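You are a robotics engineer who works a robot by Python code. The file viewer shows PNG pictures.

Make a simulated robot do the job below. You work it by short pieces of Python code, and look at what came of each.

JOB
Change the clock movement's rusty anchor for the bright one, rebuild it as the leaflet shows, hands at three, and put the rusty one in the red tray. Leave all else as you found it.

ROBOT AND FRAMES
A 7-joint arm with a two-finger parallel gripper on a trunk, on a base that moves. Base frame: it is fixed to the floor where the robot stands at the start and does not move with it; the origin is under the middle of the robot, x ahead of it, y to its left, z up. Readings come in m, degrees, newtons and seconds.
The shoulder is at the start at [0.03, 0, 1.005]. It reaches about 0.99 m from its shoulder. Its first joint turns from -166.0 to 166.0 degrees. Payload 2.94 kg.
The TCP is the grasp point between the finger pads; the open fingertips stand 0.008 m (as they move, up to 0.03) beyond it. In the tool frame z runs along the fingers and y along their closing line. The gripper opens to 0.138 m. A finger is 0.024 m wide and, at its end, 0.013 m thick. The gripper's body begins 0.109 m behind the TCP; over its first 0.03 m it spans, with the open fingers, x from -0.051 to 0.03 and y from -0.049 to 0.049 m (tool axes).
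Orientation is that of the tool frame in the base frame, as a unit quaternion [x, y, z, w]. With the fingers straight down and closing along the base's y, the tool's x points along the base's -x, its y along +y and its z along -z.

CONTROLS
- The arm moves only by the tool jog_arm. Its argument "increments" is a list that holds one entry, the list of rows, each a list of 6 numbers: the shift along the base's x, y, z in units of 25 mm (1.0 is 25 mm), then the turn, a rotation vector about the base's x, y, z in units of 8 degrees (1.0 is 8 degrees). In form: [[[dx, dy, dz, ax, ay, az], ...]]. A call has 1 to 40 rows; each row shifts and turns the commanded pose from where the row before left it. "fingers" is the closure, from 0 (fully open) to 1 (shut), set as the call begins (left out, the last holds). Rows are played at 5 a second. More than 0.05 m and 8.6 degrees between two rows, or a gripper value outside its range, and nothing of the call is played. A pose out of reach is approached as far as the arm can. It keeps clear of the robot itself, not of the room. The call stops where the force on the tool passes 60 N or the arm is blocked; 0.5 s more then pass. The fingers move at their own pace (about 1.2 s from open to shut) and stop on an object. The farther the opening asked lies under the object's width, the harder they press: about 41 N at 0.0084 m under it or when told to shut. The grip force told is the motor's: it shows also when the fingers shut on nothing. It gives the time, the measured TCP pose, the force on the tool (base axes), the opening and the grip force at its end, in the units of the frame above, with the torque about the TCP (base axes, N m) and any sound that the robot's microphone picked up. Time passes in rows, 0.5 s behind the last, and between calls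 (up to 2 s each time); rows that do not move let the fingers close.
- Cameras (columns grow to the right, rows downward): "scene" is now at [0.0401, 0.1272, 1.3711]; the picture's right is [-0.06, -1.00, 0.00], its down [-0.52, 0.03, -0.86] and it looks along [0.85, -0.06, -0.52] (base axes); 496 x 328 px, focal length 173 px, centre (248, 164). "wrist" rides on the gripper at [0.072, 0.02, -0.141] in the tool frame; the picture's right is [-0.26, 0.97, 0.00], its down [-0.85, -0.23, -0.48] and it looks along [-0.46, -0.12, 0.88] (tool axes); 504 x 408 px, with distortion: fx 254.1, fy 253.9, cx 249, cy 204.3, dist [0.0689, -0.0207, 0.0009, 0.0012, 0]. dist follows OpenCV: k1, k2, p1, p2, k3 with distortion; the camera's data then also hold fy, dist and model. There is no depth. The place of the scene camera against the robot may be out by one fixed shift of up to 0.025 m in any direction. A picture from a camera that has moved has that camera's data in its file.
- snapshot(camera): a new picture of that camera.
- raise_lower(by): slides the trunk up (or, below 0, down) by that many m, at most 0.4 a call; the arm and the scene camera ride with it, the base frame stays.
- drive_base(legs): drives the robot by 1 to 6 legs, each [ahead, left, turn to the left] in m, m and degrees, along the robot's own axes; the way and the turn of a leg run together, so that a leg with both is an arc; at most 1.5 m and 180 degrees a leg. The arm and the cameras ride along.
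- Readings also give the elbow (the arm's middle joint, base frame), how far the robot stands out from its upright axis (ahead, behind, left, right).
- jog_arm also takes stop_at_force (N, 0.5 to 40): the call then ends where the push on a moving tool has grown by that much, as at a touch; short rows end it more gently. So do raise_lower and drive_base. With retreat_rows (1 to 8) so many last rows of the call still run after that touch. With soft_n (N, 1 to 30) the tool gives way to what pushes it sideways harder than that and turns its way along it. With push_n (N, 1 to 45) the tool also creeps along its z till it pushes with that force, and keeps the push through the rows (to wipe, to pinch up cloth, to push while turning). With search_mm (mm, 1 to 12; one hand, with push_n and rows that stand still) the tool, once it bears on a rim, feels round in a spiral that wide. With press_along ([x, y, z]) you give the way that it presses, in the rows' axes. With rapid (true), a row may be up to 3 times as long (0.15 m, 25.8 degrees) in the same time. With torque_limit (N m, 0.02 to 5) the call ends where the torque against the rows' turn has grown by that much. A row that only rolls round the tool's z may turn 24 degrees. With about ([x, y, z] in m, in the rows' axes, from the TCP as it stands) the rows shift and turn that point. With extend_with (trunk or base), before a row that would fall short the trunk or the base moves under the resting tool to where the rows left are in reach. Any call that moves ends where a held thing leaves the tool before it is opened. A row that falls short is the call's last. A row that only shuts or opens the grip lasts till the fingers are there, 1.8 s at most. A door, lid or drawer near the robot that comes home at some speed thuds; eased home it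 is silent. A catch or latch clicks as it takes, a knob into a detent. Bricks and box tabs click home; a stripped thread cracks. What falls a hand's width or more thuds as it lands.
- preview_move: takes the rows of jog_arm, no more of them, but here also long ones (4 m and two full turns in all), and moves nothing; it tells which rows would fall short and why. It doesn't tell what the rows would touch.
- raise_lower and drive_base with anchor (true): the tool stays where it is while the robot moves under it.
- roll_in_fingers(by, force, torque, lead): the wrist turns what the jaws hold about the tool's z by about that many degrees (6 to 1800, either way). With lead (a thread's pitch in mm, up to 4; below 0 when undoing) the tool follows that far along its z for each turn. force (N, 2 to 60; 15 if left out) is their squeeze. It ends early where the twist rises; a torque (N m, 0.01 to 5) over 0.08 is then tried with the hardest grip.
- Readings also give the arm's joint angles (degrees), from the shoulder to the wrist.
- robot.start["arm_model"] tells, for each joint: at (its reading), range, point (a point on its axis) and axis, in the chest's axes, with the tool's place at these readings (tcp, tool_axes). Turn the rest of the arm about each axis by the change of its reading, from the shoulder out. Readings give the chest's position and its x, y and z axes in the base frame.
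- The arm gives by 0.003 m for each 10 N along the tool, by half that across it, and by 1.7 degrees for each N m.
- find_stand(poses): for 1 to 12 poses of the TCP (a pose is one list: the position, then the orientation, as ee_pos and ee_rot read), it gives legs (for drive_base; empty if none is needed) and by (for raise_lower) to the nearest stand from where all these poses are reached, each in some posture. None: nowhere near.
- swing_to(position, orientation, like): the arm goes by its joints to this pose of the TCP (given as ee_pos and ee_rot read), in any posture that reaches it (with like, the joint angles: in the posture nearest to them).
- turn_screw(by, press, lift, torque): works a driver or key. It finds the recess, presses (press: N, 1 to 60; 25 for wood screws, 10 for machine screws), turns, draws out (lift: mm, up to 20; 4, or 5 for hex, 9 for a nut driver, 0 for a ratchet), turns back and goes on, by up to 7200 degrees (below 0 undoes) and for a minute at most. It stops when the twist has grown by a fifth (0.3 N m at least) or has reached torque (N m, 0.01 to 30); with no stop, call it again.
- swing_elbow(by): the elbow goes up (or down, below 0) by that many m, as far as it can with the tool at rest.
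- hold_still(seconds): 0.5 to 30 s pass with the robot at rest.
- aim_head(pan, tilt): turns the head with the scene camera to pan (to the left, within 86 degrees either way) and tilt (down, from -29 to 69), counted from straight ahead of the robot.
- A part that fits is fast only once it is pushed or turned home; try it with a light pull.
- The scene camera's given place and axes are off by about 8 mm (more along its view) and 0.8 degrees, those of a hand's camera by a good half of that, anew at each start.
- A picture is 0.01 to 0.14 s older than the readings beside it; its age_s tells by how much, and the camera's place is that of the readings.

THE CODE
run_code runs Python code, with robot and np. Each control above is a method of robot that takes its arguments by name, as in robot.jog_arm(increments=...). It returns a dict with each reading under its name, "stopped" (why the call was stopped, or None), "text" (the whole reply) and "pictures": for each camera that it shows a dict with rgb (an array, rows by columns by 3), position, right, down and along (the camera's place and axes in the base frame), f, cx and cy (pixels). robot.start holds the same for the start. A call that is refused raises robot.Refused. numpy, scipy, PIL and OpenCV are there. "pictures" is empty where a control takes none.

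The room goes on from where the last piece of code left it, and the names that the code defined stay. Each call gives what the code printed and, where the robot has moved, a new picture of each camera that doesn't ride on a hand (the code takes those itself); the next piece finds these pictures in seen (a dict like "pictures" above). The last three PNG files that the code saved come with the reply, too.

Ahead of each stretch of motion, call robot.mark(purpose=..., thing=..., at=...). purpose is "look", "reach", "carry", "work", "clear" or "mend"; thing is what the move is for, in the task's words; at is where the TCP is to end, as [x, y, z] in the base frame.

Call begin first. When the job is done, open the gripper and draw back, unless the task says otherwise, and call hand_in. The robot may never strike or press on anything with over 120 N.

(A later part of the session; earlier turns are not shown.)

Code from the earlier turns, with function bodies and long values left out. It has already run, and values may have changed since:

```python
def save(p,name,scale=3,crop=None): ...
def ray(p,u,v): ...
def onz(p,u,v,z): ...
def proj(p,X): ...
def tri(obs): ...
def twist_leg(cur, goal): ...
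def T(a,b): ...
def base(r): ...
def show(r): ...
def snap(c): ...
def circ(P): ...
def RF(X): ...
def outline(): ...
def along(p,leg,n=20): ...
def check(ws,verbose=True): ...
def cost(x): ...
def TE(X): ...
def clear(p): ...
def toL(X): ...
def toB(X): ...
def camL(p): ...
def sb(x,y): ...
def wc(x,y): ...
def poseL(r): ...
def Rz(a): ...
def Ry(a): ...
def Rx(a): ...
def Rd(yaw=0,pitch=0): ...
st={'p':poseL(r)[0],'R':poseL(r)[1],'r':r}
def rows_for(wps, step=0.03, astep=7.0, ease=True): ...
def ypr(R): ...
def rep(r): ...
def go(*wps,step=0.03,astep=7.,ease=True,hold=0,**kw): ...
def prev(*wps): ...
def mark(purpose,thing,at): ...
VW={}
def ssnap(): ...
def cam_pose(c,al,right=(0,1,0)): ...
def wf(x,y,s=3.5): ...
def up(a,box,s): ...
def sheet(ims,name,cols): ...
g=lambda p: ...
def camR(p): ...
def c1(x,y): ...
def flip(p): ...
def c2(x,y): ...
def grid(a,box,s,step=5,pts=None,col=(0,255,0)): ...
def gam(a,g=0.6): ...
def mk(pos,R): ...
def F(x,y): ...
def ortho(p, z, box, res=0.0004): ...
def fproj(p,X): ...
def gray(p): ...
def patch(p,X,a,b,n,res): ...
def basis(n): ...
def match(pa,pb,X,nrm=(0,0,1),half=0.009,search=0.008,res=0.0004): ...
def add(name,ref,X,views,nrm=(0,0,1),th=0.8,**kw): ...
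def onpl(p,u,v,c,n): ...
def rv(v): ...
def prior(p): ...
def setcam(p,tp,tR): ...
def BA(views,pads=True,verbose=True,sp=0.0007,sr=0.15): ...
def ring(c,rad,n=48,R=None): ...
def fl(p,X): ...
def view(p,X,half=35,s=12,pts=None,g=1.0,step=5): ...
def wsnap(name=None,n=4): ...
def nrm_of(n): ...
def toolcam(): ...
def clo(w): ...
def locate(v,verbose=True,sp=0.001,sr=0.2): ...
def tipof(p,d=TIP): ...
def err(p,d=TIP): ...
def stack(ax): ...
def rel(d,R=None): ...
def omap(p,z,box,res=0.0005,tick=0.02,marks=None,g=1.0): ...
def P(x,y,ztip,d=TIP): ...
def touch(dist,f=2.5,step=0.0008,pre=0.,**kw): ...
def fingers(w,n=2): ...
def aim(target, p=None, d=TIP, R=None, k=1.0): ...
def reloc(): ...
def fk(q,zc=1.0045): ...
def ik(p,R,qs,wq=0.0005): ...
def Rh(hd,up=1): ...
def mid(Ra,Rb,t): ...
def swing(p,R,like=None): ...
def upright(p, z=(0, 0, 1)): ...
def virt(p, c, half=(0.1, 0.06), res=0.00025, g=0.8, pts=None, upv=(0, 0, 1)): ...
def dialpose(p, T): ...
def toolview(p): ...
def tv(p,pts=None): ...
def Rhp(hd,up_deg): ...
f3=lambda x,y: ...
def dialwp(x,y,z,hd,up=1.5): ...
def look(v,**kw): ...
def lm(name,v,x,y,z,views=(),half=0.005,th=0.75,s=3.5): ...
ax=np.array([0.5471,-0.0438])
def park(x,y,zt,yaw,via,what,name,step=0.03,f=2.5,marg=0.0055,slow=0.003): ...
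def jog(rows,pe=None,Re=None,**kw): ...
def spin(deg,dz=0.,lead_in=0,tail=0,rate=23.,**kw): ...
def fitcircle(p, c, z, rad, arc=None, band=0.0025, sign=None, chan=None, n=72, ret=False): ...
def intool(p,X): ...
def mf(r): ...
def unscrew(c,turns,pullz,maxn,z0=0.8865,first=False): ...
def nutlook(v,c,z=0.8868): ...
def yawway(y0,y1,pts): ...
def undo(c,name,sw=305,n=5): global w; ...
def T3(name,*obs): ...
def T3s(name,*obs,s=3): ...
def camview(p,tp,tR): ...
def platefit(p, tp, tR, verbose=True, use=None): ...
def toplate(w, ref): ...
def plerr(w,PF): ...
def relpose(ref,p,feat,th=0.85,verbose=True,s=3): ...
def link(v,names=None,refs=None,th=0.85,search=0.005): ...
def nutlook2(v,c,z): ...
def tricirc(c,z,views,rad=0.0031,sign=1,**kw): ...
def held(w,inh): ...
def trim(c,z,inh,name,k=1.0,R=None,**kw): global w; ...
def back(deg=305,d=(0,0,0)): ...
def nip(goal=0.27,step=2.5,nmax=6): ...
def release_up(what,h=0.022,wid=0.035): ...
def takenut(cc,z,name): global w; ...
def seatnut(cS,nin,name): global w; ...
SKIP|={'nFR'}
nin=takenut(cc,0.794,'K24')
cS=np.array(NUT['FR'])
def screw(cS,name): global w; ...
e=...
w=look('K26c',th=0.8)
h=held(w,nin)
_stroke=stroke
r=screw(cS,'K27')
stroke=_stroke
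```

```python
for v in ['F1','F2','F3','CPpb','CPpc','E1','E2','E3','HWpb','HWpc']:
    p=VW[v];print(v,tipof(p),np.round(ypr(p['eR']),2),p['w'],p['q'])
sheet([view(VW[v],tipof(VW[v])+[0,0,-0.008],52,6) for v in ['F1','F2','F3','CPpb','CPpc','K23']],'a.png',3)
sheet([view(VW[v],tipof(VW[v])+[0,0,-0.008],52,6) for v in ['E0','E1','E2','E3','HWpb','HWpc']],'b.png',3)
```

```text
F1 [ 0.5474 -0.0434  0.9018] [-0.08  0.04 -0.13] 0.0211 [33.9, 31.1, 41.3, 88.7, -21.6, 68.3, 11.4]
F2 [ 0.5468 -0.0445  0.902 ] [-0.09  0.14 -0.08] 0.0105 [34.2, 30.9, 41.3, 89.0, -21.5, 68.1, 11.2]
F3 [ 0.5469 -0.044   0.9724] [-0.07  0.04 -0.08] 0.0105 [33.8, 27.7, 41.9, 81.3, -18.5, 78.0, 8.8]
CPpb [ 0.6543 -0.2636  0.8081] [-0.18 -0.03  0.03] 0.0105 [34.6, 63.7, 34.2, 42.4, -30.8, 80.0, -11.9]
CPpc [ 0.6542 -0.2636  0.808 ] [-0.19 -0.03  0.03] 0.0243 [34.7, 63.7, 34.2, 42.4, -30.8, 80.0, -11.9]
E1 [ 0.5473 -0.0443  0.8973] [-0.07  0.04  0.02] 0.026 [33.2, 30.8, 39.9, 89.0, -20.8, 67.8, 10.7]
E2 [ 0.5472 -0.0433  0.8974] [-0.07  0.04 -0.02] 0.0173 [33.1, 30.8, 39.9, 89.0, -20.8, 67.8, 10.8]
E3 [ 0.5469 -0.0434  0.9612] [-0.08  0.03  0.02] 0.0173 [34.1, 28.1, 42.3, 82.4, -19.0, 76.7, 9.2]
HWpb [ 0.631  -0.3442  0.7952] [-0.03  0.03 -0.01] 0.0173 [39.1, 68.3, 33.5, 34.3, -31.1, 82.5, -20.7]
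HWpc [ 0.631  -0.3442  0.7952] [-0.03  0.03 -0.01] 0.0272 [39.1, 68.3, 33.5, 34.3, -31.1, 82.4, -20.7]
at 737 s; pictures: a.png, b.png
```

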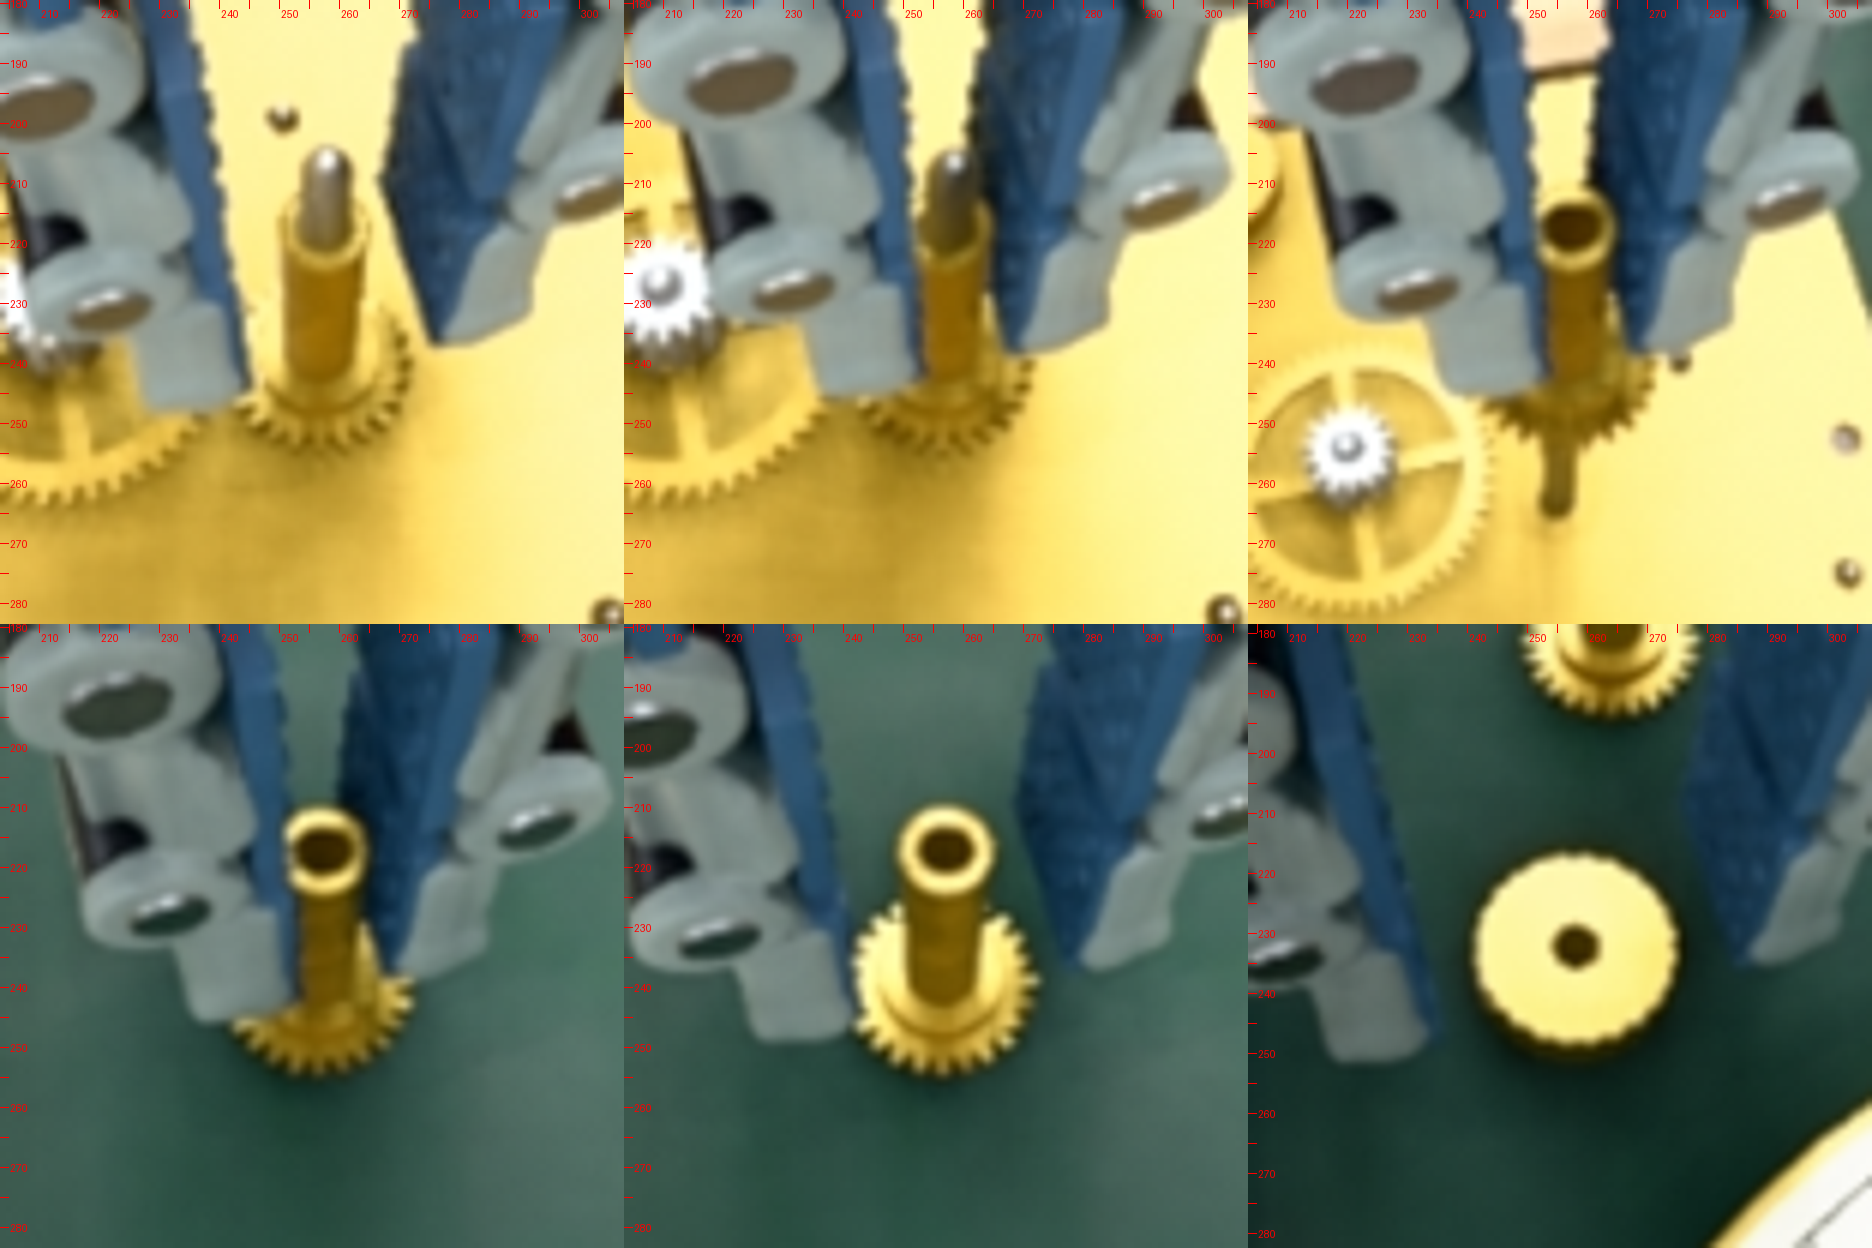

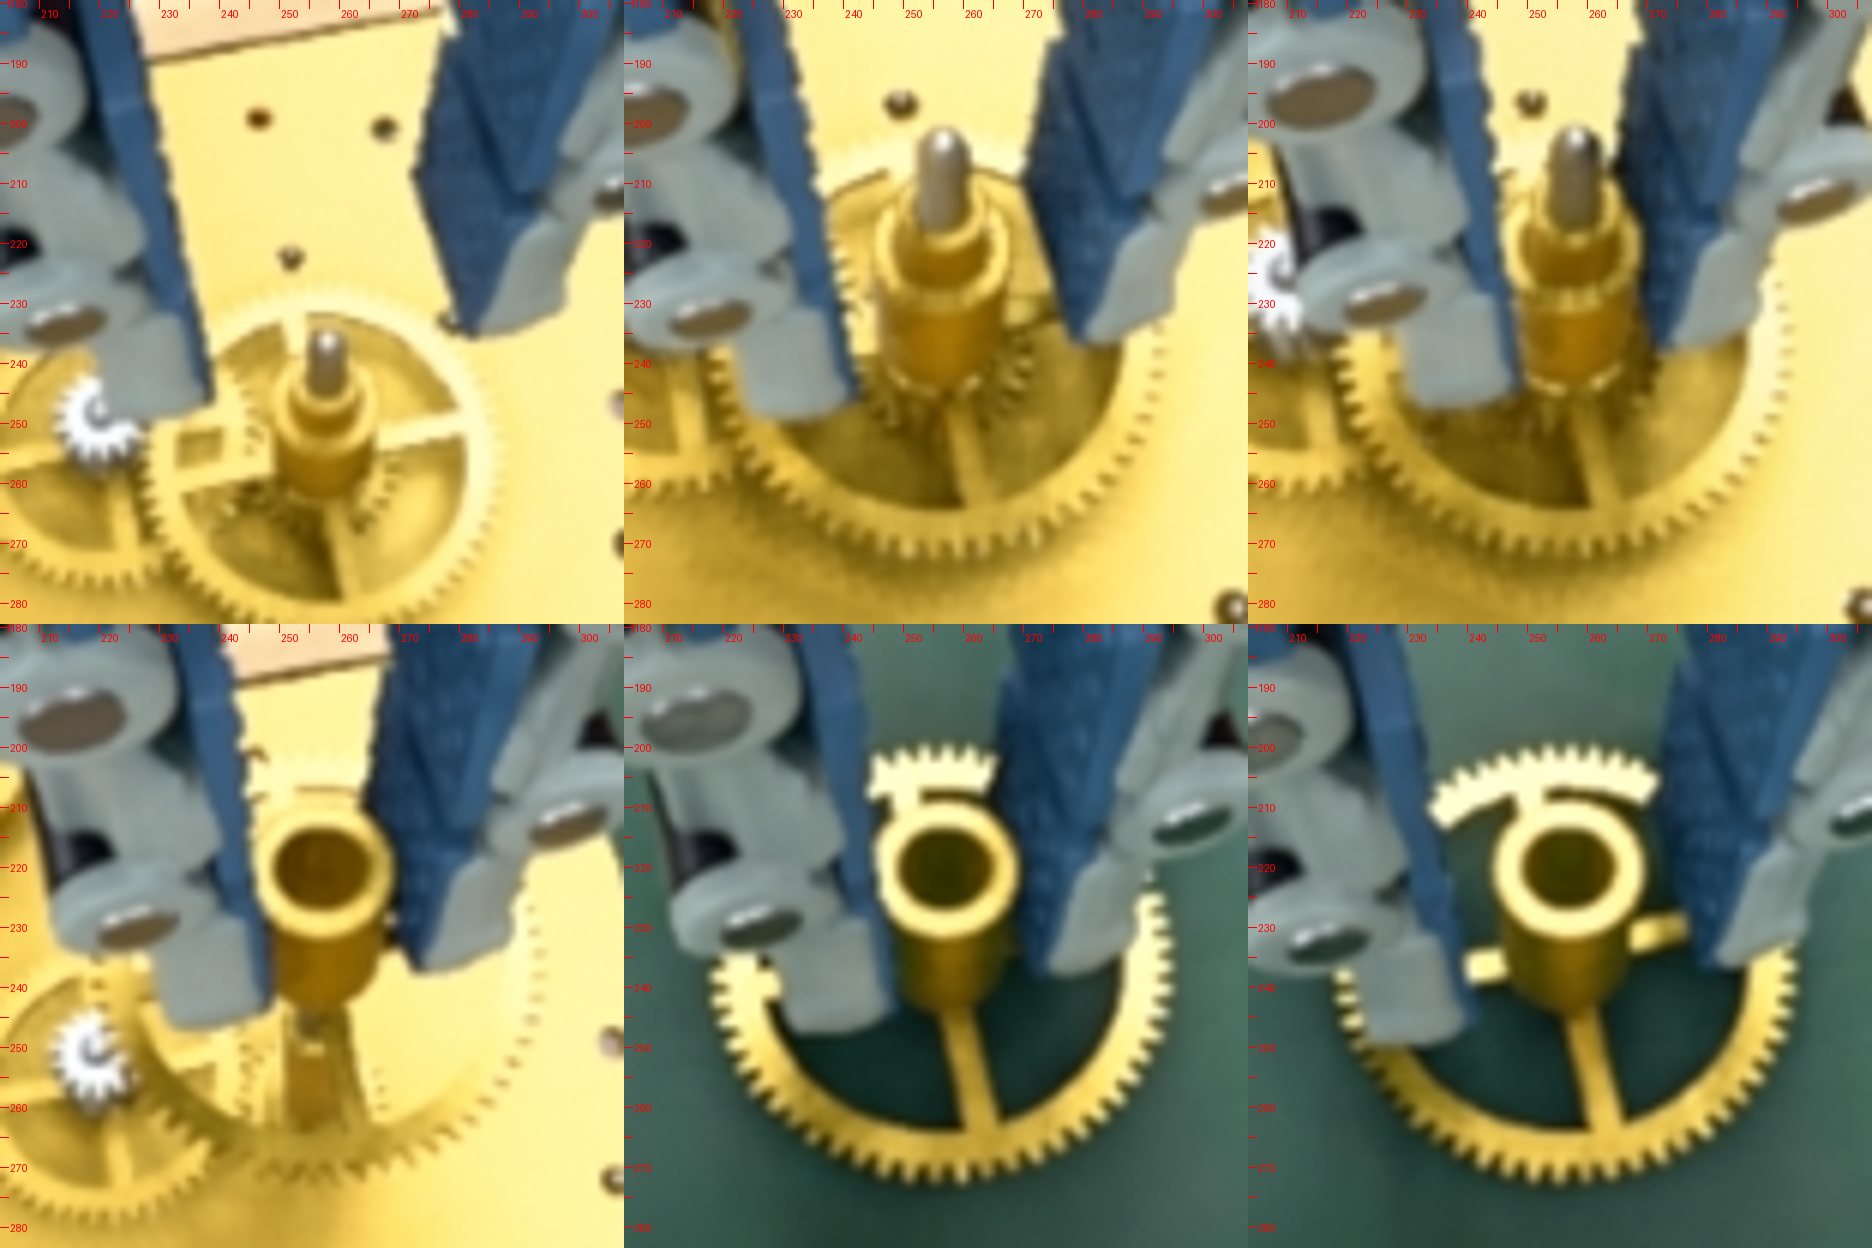

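```python
cpP=tricirc((0.6543,-0.2636),0.8255,['H0','H1','I7','K23','K24a','CPpc','K10','K27','FRpc'],rad=0.0032)
hwP=tricirc((0.631,-0.344),0.8085,['H0','G0','K0','K23','K24a','HWpc','CPpc','FRpc'],rad=0.0053)
r=release_up('plate nut',wid=0.035)
w=look('K28',th=0.8)
c=cpP[:2];mark('reach','cannon pinion',P(*c,0.808));o=np.array([0.0,-0.0005,0])
r=go((P(0.62,-0.115,0.912),Rd(-88)),(P(0.635,-0.19,0.90),Rd(-42)),(P(0.651,-0.252,0.872),Rd(-8)),(P(*c,0.85)+o,Rd(0)),(P(*c,0.831)+o,Rd(0)),step=0.03,astep=8.2,hold=1,fingers=clo(0.023))
def pipelook(v,c,z,rad):
    global w
    w=look(v,th=0.8);cc,rr,e=fitcircle(w,c,z,rad,band=0.002,sign=1);cc,rr,e=fitcircle(w,cc,z,rad,band=0.001,sign=1)
    i=intool(w,[*cc,z]);print('   bore',cc,round(rr,5),round(e,2),'in tool',np.round(i*1000,2),'tip',tipof(w));return cc,i
cc,i=pipelook('M0',c,cpP[2],0.0032)
for v in ['F3','CPpb']:
    p=VW[v];z=tipof(p)[2]+cpP[2]-0.8081;c_=fitcircle(p,tipof(p)[:2],z,0.0032,band=0.0015,sign=1)[0];print(v,intool(p,[*c_,z])*1e3)
view(w,[*cc,0.82],45,10,pts=[ring([*cc,cpP[2]],0.0032,16)]).save('a.png')
```

```text
7 [ 0.6541 -0.2638  0.827 ] [0.0003, 0.0002, 0.0002, 0.0005, 0.0019, 0.0004, 0.0003]
8 [ 0.6308 -0.3437  0.8078] [0.0001, 0.0002, 0.0004, 0.0003, 0.0002, 0.0007, 0.0008, 0.0002]
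t 738.4 p [ 0.615  -0.0995  0.9258] ypr [-105.89   -0.05    0.25] F [-0.1 -0.2 -0.8] T [-0.01  0.03  0.  ] w 0.0356 f 0.0 q [-3.5, 39.6, -22.8, 68.9, 14.9, 74.0, 87.2] ["joints allow a turn about the tool's z of: [100.0, -290.0]"]
K28 11 pts med 0.22 max 0.87 est [ 0.6169 -0.0994  0.9257] est-cmd [ 0.45 -0.42 -0.02] [-0.12  0.24 -0.11]
t 741.9 p [ 0.6533 -0.2651  0.8582] ypr [ 0.16 -0.16  0.28] F [-0.2  0.5  0.5] T [ 0.    0.01 -0.01] w 0.0242 f 0.1 q [22.2, 59.7, -2.6, 40.0, 2.4, 80.5, -24.1] ["joints allow a turn about the tool's z of: [210.0, -160.0]"]
M0 3 pts med 0.10 max 0.26 est [ 0.6534 -0.2636  0.8602] est-cmd [-0.69  0.67  1.17] [0.05 0.1  0.22]
   bore [ 0.6539 -0.2635] 0.00302 0.0 in tool [-0.59  0.07 33.21] tip [ 0.6534 -0.2636  0.8322]
F3 [ 0.7923 -0.2071  9.1345]
CPpb [ 0.7562 -0.1817  9.1351]
at 742 s; pictures: scene, a.png
```

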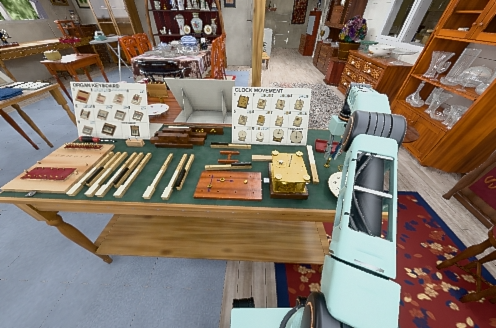

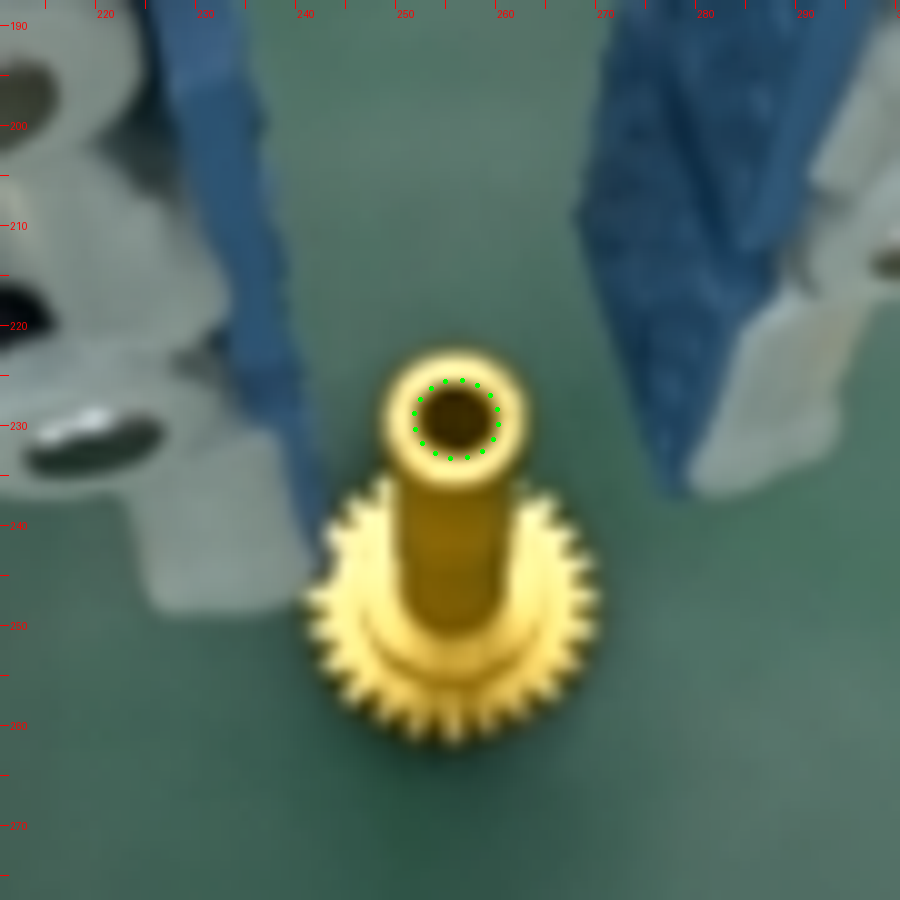

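```python
want=np.array([0.00076,-0.00015,0.009135])
d=w['eR']@(i-want)
r=go(rel(d*[1,1,0.4]),rel(d),step=0.006,hold=1,stop_at_force=3);assert not r['stopped']
cc,i=pipelook('M1',cc,cpP[2],0.0032)
if abs(i[1]-want[1])>0.0006:
    r=go(rel([0,(i[1]-want[1])*0.8,0]),ease=False);cc,i=pipelook('M1',cc,cpP[2],0.0032)
r=fingers(0.0055,2)
cc,i=pipelook('M2',cc,cpP[2],0.0032)
sheet([view(VW[v],tipof(VW[v])+[0,0,-0.004],35,11) for v in ['M2','CPpb']],'a.png',2)
```

```text
t 743.7 p [ 0.6551 -0.2645  0.8348] ypr [0.16 0.03 0.11] F [-0.5 -0.7  0.8] T [ 0.02  0.01 -0.01] w 0.0242 f 0.2 q [22.1, 60.6, -2.5, 42.2, 2.4, 77.3, -24.0] ["joints allow a turn about the tool's z of: [210.0, -160.0]"]
M1 3 pts med 0.12 max 0.31 est [ 0.6544 -0.2629  0.8358] est-cmd [-0.97  1.1   0.9 ] [0.01 0.03 0.14]
   bore [ 0.654  -0.2635] 0.003 0.08 in tool [ 0.44 -0.51  8.86] tip [ 0.6544 -0.2629  0.8078]
t 744.7 p [ 0.6551 -0.2645  0.8347] ypr [ 0.16 -0.05  0.25] F [-0.3  1.   0.5] T [-0.03 -0.01  0.03] w 0.0101 f 15.9 q [22.1, 60.6, -2.5, 42.2, 2.4, 77.3, -24.0] ['mean force: [-0.26, -0.12, 0.07]', "joints allow a turn about the tool's z of: [210.0, -160.0]"]
M2 3 pts med 0.11 max 0.30 est [ 0.6544 -0.263   0.8357] est-cmd [-0.98  1.07  0.77] [0.03 0.06 0.15]
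   bore [ 0.6539 -0.263 ] 0.00313 0.07 in tool [ 0.49 -0.04  8.73] tip [ 0.6544 -0.263   0.8077]
at 745 s; pictures: scene, a.png
```

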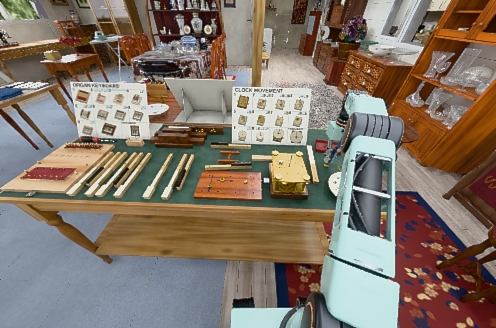

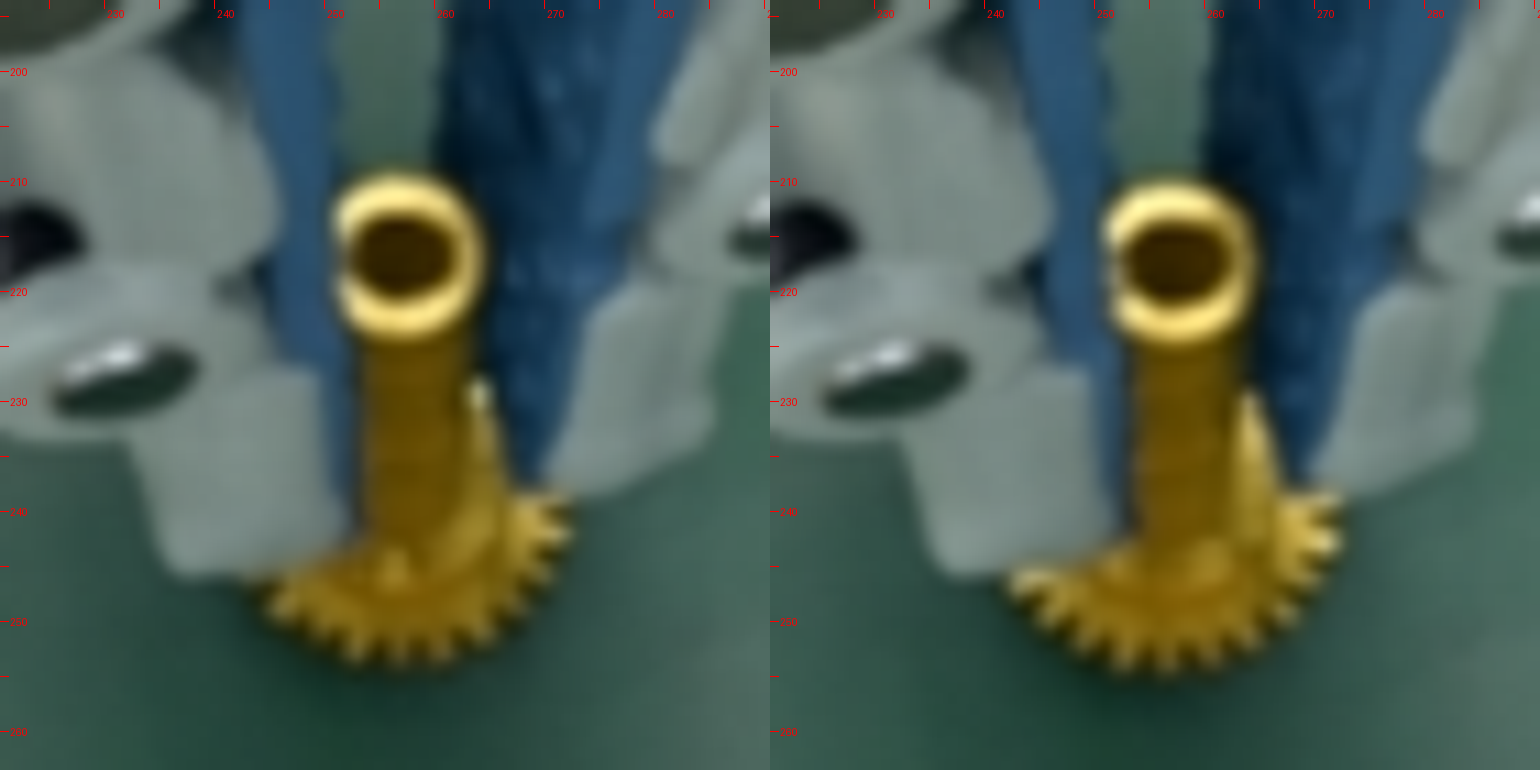

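```python
mark('carry','cannon pinion',P(*ax,0.902));R0=Rd(-0.2);o=np.array([0.0003,-0.0005,0])
r=go(rel([0,0,0.02]),(P(0.648,-0.252,0.87),R0),(P(0.62,-0.195,0.935),R0),(P(0.575,-0.10,0.978),R0),(P(0.551,-0.052,0.983),R0),(P(*ax,0.977)+o,R0),(P(*ax,0.968)+o,R0),step=0.024,hold=1)
w=look('M3',th=0.8);print(tipof(w))
sheet([view(VW[v],tipof(VW[v])+[0,0,-0.025],35,11,pts=[ring([*ax,0.8735],0.003,12),ring([*ax,0.93],0.003,12)]) for v in ['M3','F3']],'a.png',2)
```

```text
t 748.5 p [ 0.546  -0.0448  0.9954] ypr [0.02 0.03 0.11] F [ 0.1 -0.6  0.1] T [0.   0.02 0.02] w 0.0101 f 16.0 q [4.6, 22.9, -0.5, 81.6, 0.3, 75.5, -5.2] ["joints allow a turn about the tool's z of: [190.0, -180.0]"]
M3 20 pts med 0.22 max 0.59 est [ 0.5464 -0.0438  0.9962] est-cmd [-0.97  0.49  0.17] [ 0.13 -0.01  0.33]
[ 0.5464 -0.0437  0.9682]
at 749 s; pictures: scene, a.png
```

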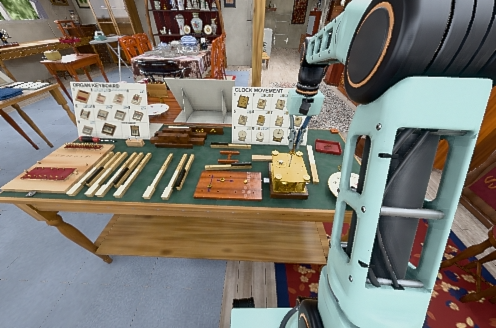

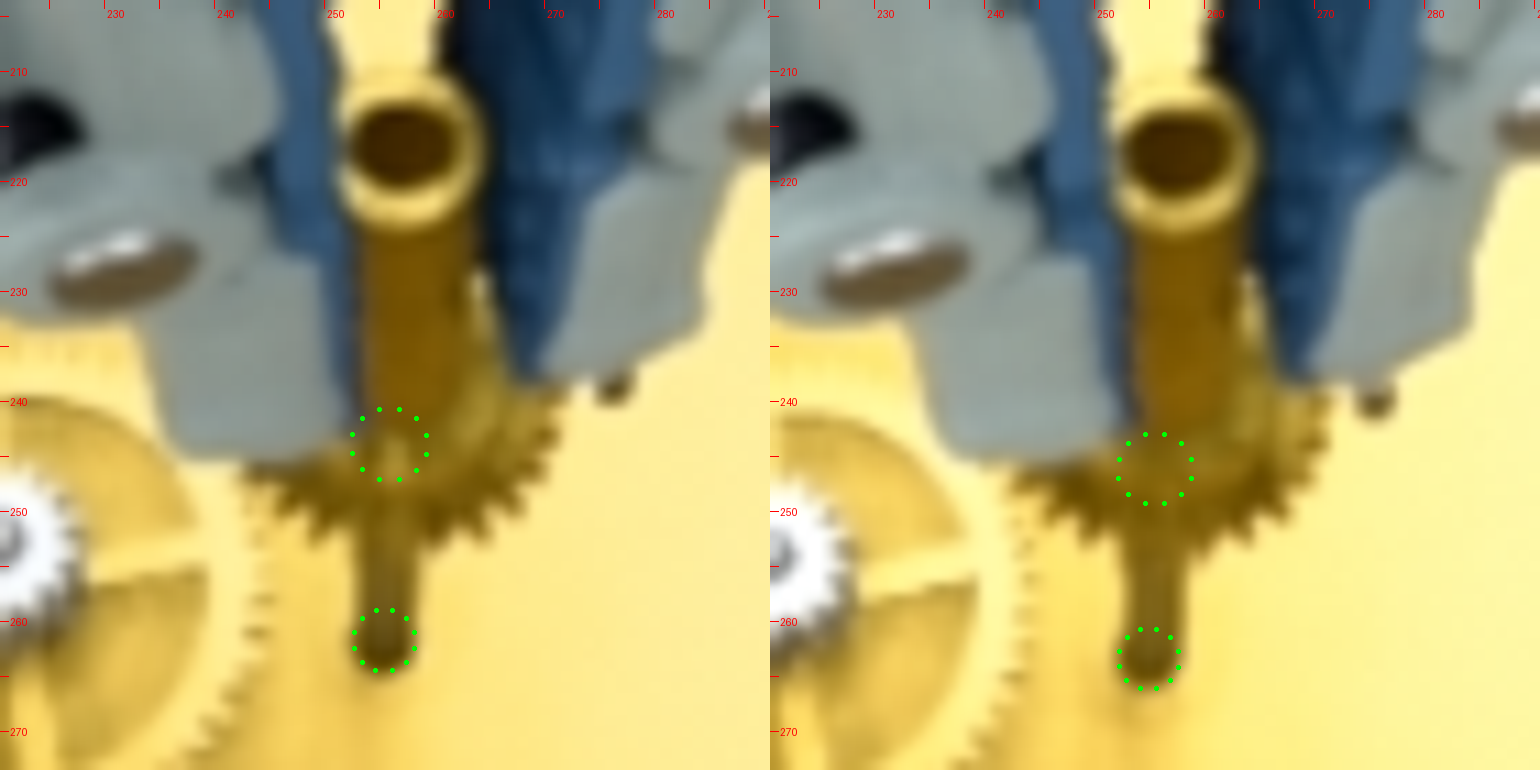

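```python
def slide(d0,segs,f=3.):
    rows=rows_for([rel(d0)],0.003,7,False)[0];tot=np.array(d0,float)
    for dist,step in segs:
        n=int(np.ceil(dist/step));rows+=[[0.,0.,-dist/n/0.025,0.,0.,0.]]*n;tot[2]-=dist
    assert len(rows)<=40,len(rows)
    return jog(rows,st['p']+tot,st['R'],stop_at_force=f)
r=slide([0.0005,0,-0.003],[(0.012,0.002),(0.044,0.0045),(0.0105,0.0009)],f=3.5)
w=look('M4',th=0.8);print(tipof(w))
sheet([view(VW[v],tipof(VW[v])+[0,0,-0.008],40,10) for v in ['M4','F2']],'a.png',2)
```

```text
t 755.3 p [ 0.5465 -0.0442  0.9278] ypr [0.16 0.03 0.11] F [ 0.4  0.  -0.5] T [ 0.01 -0.    0.02] w 0.0101 f 16.2 q [4.6, 25.7, -0.5, 88.6, 0.4, 65.7, -5.3] ["joints allow a turn about the tool's z of: [220.0, -210.0]", "stopped in row 30: the force on the tool changed by as much as was asked; the commanded pose now lies on the row's line, as far along as the tool got"]
M4 15 pts med 0.13 max 0.58 est [ 0.5474 -0.0441  0.9292] est-cmd [-0.49  0.17  1.37] [0.13 0.03 0.34]
[ 0.5474 -0.0441  0.9012]
at 755 s; pictures: scene, a.png
```

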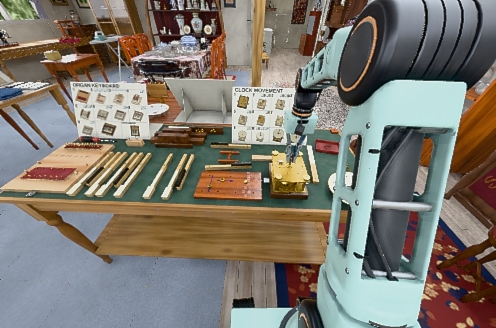

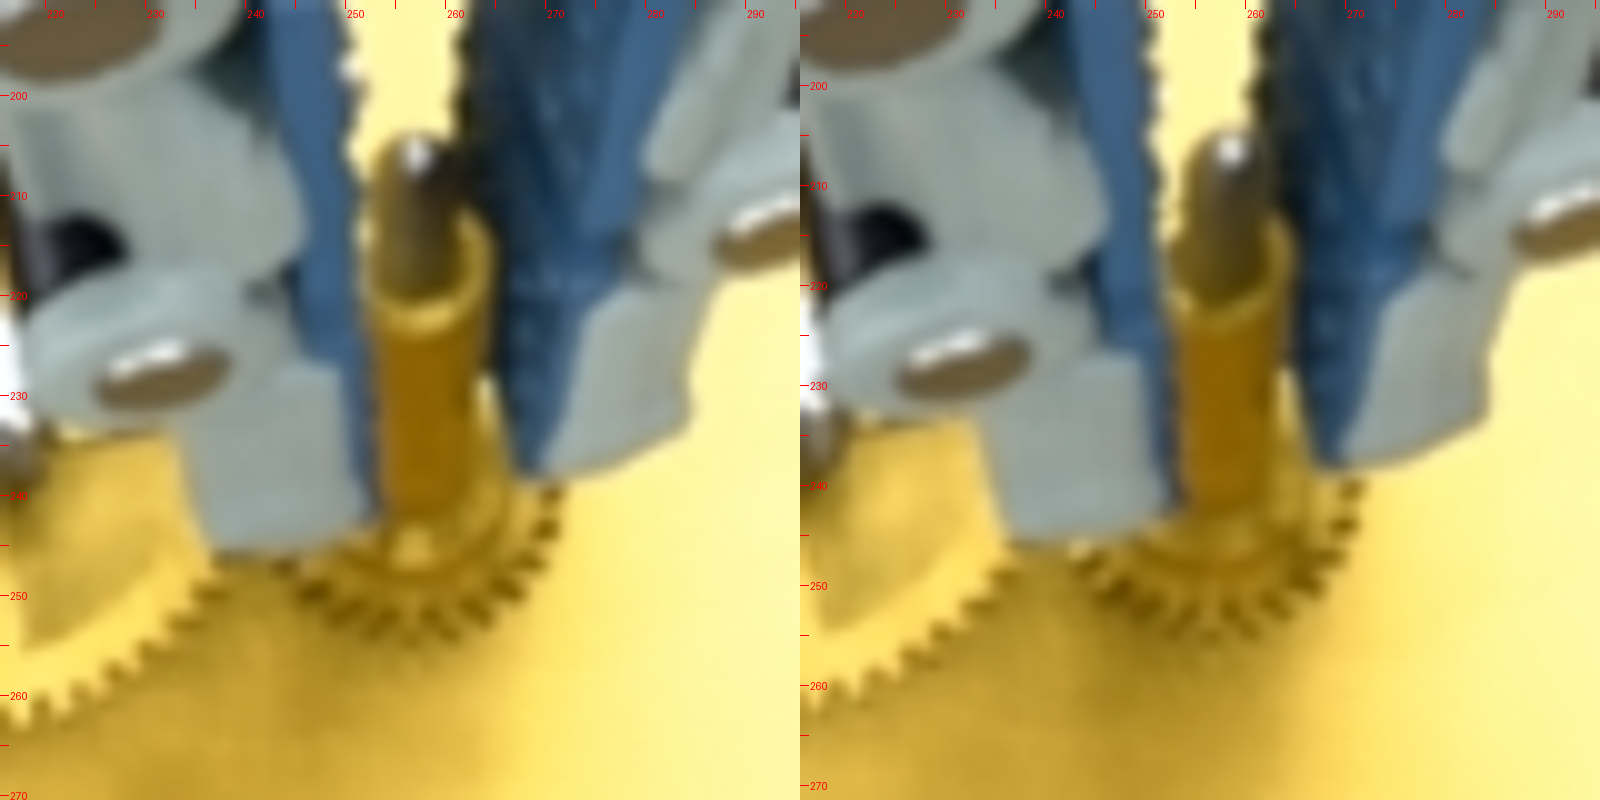

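```python
SKIP|={'hwT'}
r=release_up('cannon pinion',h=0.04,wid=0.028)
w=look('M5',th=0.8)
c=hwP[:2];o=np.array([0.0008,-0.0008,-0.0008])
wps=[(P(0.55,-0.06,0.955),R0),(P(0.575,-0.18,0.945),R0),(P(0.605,-0.295,0.885),R0),(P(0.626,-0.337,0.838),R0),(P(*c,0.824)+o,R0),(P(*c,0.814)+o,R0)]
o_=robot.preview_move(increments=[rows_for(wps+[(P(*c,0.795)+o,R0)],0.05,8,False)[0]]);print(o_['text'])
assert 'every row' in o_['text']
mark('reach','hour wheel',P(*c,0.795))
r=go(*wps,step=0.032,hold=1)
cc,i=pipelook('M6',c,hwP[2],0.0053)
for v in ['E3','HWpb']:
    p=VW[v];z=tipof(p)[2]+hwP[2]-0.7952;c_=fitcircle(p,tipof(p)[:2],z,0.0053,band=0.0015,sign=1)[0];wantH=intool(p,[*c_,z]);print(v,wantH*1e3)
sheet([view(VW['M5'],[*ax,0.90],45,9),view(w,[*cc,0.80],45,9,pts=[ring([*cc,hwP[2]],0.0053,16)])],'a.png',2)
```

```text
t 756.8 p [ 0.547  -0.0439  0.9675] ypr [0.02 0.03 0.11] F [-0.9  0.5 -0.1] T [-0.04 -0.03 -0.01] w 0.0286 f 0.3 q [4.6, 23.9, -0.5, 84.7, 0.4, 71.4, -5.3] ["joints allow a turn about the tool's z of: [190.0, -180.0]"]
M5 18 pts med 0.23 max 0.96 est [ 0.547  -0.0442  0.9682] est-cmd [-0.86  0.13  0.43] [ 0.18 -0.08  0.34]
every row is in reach
t 760.1 p [ 0.6302 -0.3452  0.8429] ypr [ 0.16 -0.05  0.25] F [-0.4  0.3  0.4] T [ 0.02  0.02 -0.05] w 0.0286 f 0.1 q [29.0, 65.8, -3.4, 30.7, 3.2, 83.6, -30.9] ["joints allow a turn about the tool's z of: [210.0, -150.0]"]
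M6 1 pts med 0.02 max 0.02 est [ 0.6301 -0.3433  0.8427] est-cmd [-1.49  1.26  1.49] [0.21 0.05 0.2 ]
   bore [ 0.6302 -0.3422] 0.00536 0.09 in tool [-0.1   0.96 34.93] tip [ 0.6301 -0.3432  0.8147]
E3 [-0.0236 -0.2392 15.4393]
HWpb [-0.0965 -0.1831 15.4394]
at 760 s; pictures: scene, a.png
```

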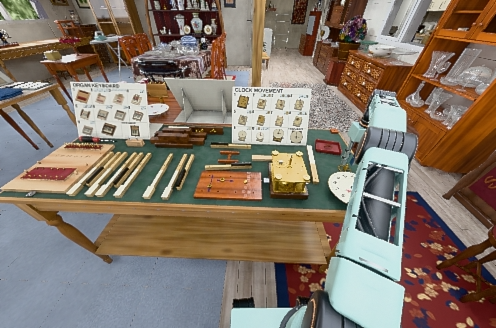

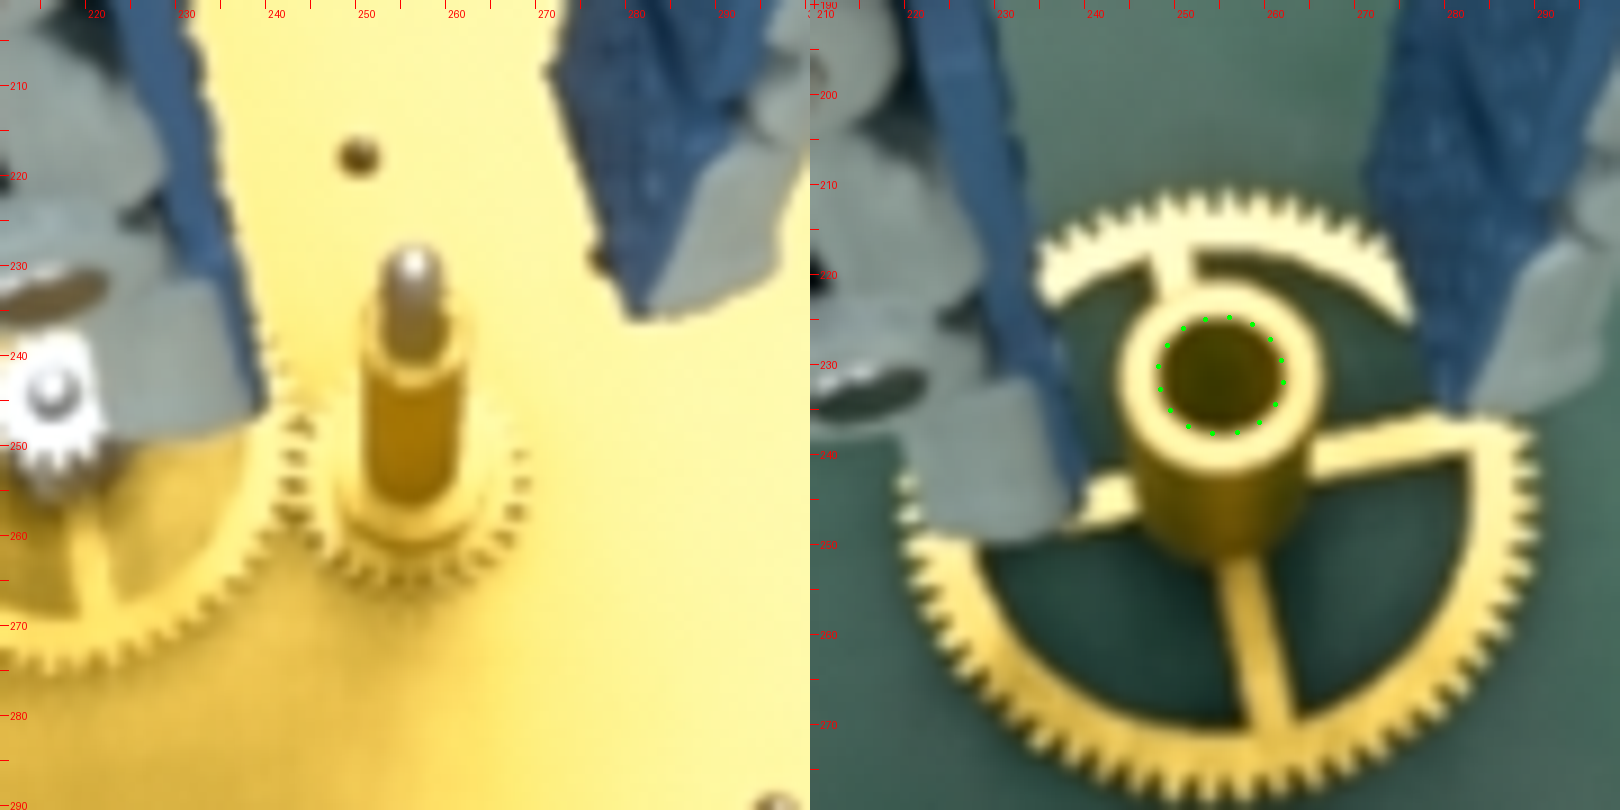

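```python
want=np.array([-0.00005,-0.00015,0.01544])
d=w['eR']@(i-want)
r=go(rel(d*[1,1,0.4]),rel(d),step=0.006,hold=1,stop_at_force=3);assert not r['stopped']
cc,i=pipelook('M7',cc,hwP[2],0.0053)
r=fingers(0.0118,2)
cc,i=pipelook('M8',cc,hwP[2],0.0053);hin=i.copy()
mark('carry','hour wheel',P(*ax,0.897));o=np.array([0.0009,-0.0003,-0.0005])
r=go(rel([0,0,0.015]),(P(0.626,-0.337,0.838),R0),(P(0.605,-0.295,0.885),R0),(P(0.58,-0.19,0.948),R0),(P(0.556,-0.075,0.972),R0),(P(*ax,0.969)+o,R0),(P(*ax,0.955)+o,R0),step=0.024,hold=1)
w=look('M9',th=0.8);print(tipof(w),held(w,hin))
sheet([view(VW[v],tipof(VW[v])+[0,0,-0.015],42,9,pts=[ring([*ax,0.919],0.005,12),ring([*ax,0.93],0.003,12)]) for v in ['M9','E3']],'a.png',2)
```

```text
t 761.7 p [ 0.6308 -0.3438  0.8228] ypr [0.16 0.03 0.11] F [ 0.8 -0.1  0.1] T [0.   0.02 0.03] w 0.0286 f 0.0 q [28.8, 65.8, -3.4, 34.1, 3.2, 80.3, -30.9] ["joints allow a turn about the tool's z of: [210.0, -150.0]"]
M7 0 pts med 0.00 max 0.00 est [ 0.6313 -0.3435  0.8221] est-cmd [-0.33 -0.18  0.44] [ 0.03 -0.01  0.11]
   bore [ 0.6311 -0.3442] 0.00535 0.08 in tool [ 0.19 -0.67 14.38] tip [ 0.6313 -0.3435  0.7941]
t 762.7 p [ 0.6307 -0.3439  0.8227] ypr [ 0.16 -0.05  0.25] F [-0.7 -0.1  0.5] T [ 0.03 -0.01 -0.03] w 0.0172 f 19.8 q [28.8, 65.8, -3.3, 34.1, 3.2, 80.3, -30.9] ['mean force: [-0.14, -0.08, -0.18]', "joints allow a turn about the tool's z of: [210.0, -150.0]"]
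M8 0 pts med 0.00 max 0.00 est [ 0.6313 -0.3436  0.8221] est-cmd [-0.35 -0.22  0.4 ] [0.08 0.02 0.11]
   bore [ 0.6311 -0.3436] 0.00541 0.08 in tool [ 0.21  0.   14.35] tip [ 0.6313 -0.3435  0.7941]
t 766.9 p [ 0.5468 -0.0432  0.9823] ypr [ 0.16 -0.05  0.25] F [-0.2 -0.6 -0.3] T [ 0.01  0.02 -0.04] w 0.0172 f 19.7 q [4.7, 23.3, -0.4, 83.1, 0.3, 73.7, -5.2] ["joints allow a turn about the tool's z of: [190.0, -180.0]"]
M9 18 pts med 0.15 max 0.57 est [ 0.5466 -0.0436  0.9835] est-cmd [-1.39  0.46  0.99] [ 0.18 -0.01  0.34]
[ 0.5466 -0.0436  0.9555] [ 0.5464 -0.0436  0.9691]
at 767 s; pictures: scene, a.png
```

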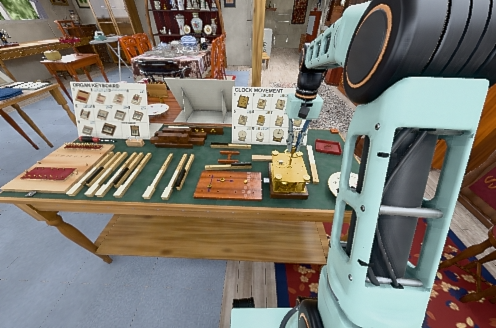

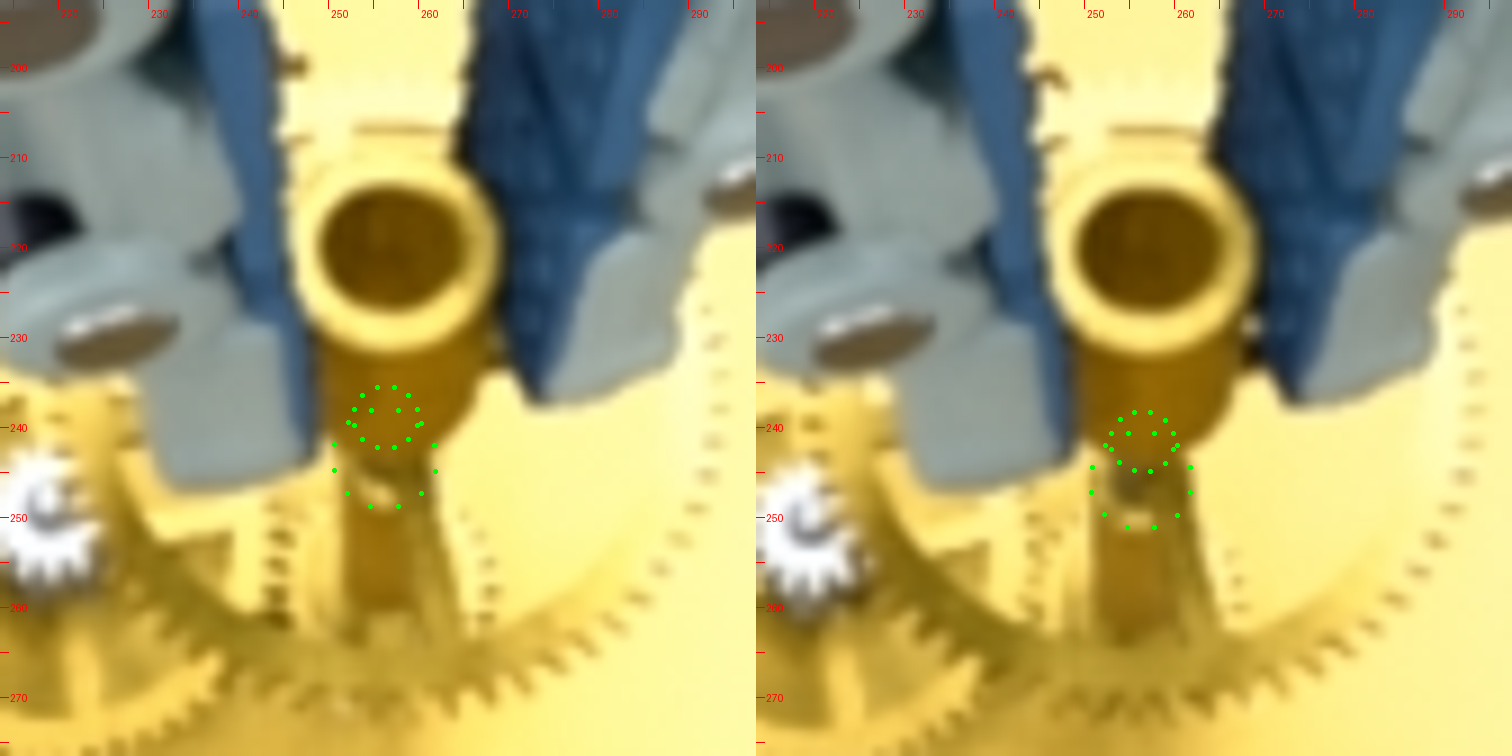

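```python
for v in ['M5','F1','E0','E1','M4','F2']:
    print(v,fitcircle(VW[v],ax,0.931,0.003,band=0.001,sign=1,chan=[1,1,-1.5],arc=[(-100,100)])[:2])
r=go(rel([0.0006,-0.0002,-0.004]),rel([0.0006,-0.0002,-0.019]),step=0.004,hold=1,stop_at_force=3)
w=look('M10',th=0.8);print(tipof(w),held(w,hin))
view(w,tipof(w),30,14).save('a.png')
```

```text
M5 (array([ 0.5483, -0.0444]), np.float64(0.00247668021488221))
F1 (array([ 0.5487, -0.0442]), np.float64(0.0025041579900905316))
E0 (array([ 0.5477, -0.0441]), np.float64(0.0027810845067294844))
E1 (array([ 0.5487, -0.0443]), np.float64(0.0024614051240209544))
M4 (array([ 0.5493, -0.0446]), np.float64(0.0019201235693810566))
F2 (array([ 0.547 , -0.0459]), np.float64(0.0031404761842144346))
t 768.6 p [ 0.5467 -0.0434  0.9648] ypr [ 0.16 -0.05  0.25] F [-0.5 -0.2 -0.3] T [ 0.05  0.01 -0.01] w 0.0172 f 19.6 q [4.7, 24.1, -0.4, 84.9, 0.3, 71.0, -5.3] ["joints allow a turn about the tool's z of: [190.0, -180.0]"]
M10 16 pts med 0.19 max 1.71 est [ 0.5475 -0.0444  0.9652] est-cmd [-1.08 -0.09  1.69] [0.17 0.01 0.35]
[ 0.5475 -0.0443  0.9372] [ 0.5473 -0.0444  0.9508]
at 769 s; pictures: scene, a.png
```

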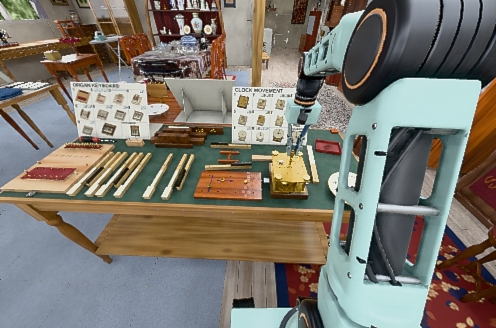

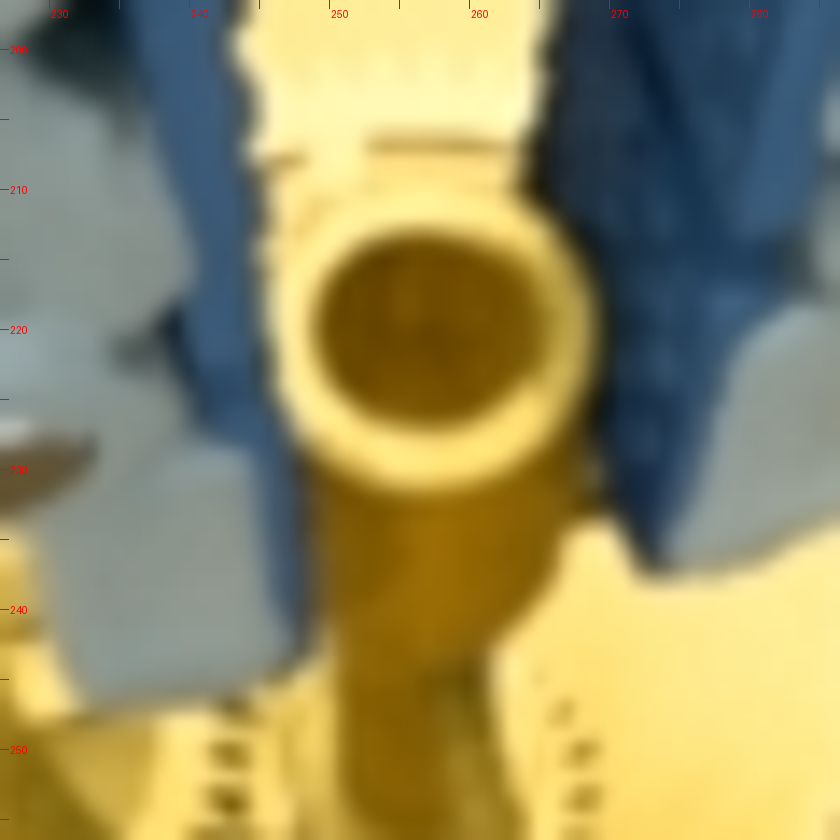

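```python
r=slide([-0.0002,0.0003,-0.002],[(0.007,0.001),(0.021,0.003),(0.0135,0.0009)],f=3.5)
w=look('M11',th=0.8);print(tipof(w))
sheet([view(VW[v],tipof(VW[v])+[0,0,-0.004],55,8) for v in ['M11','E2']],'a.png',2)
```

```text
t 775.0 p [ 0.5467 -0.0436  0.9241] ypr [ 0.16 -0.05  0.25] F [ 0.6 -0.4  0.4] T [-0.01 -0.03  0.  ] w 0.0172 f 19.5 q [4.7, 25.9, -0.4, 89.1, 0.4, 65.1, -5.3] ["joints allow a turn about the tool's z of: [220.0, -210.0]", "stopped in row 30: the force on the tool changed by as much as was asked; the commanded pose now lies on the row's line, as far along as the tool got"]
M11 14 pts med 0.24 max 0.38 est [ 0.5468 -0.0442  0.9249] est-cmd [-1.57 -0.24  0.8 ] [ 0.21 -0.03  0.37]
[ 0.5468 -0.0441  0.8969]
at 775 s; pictures: scene, a.png
```

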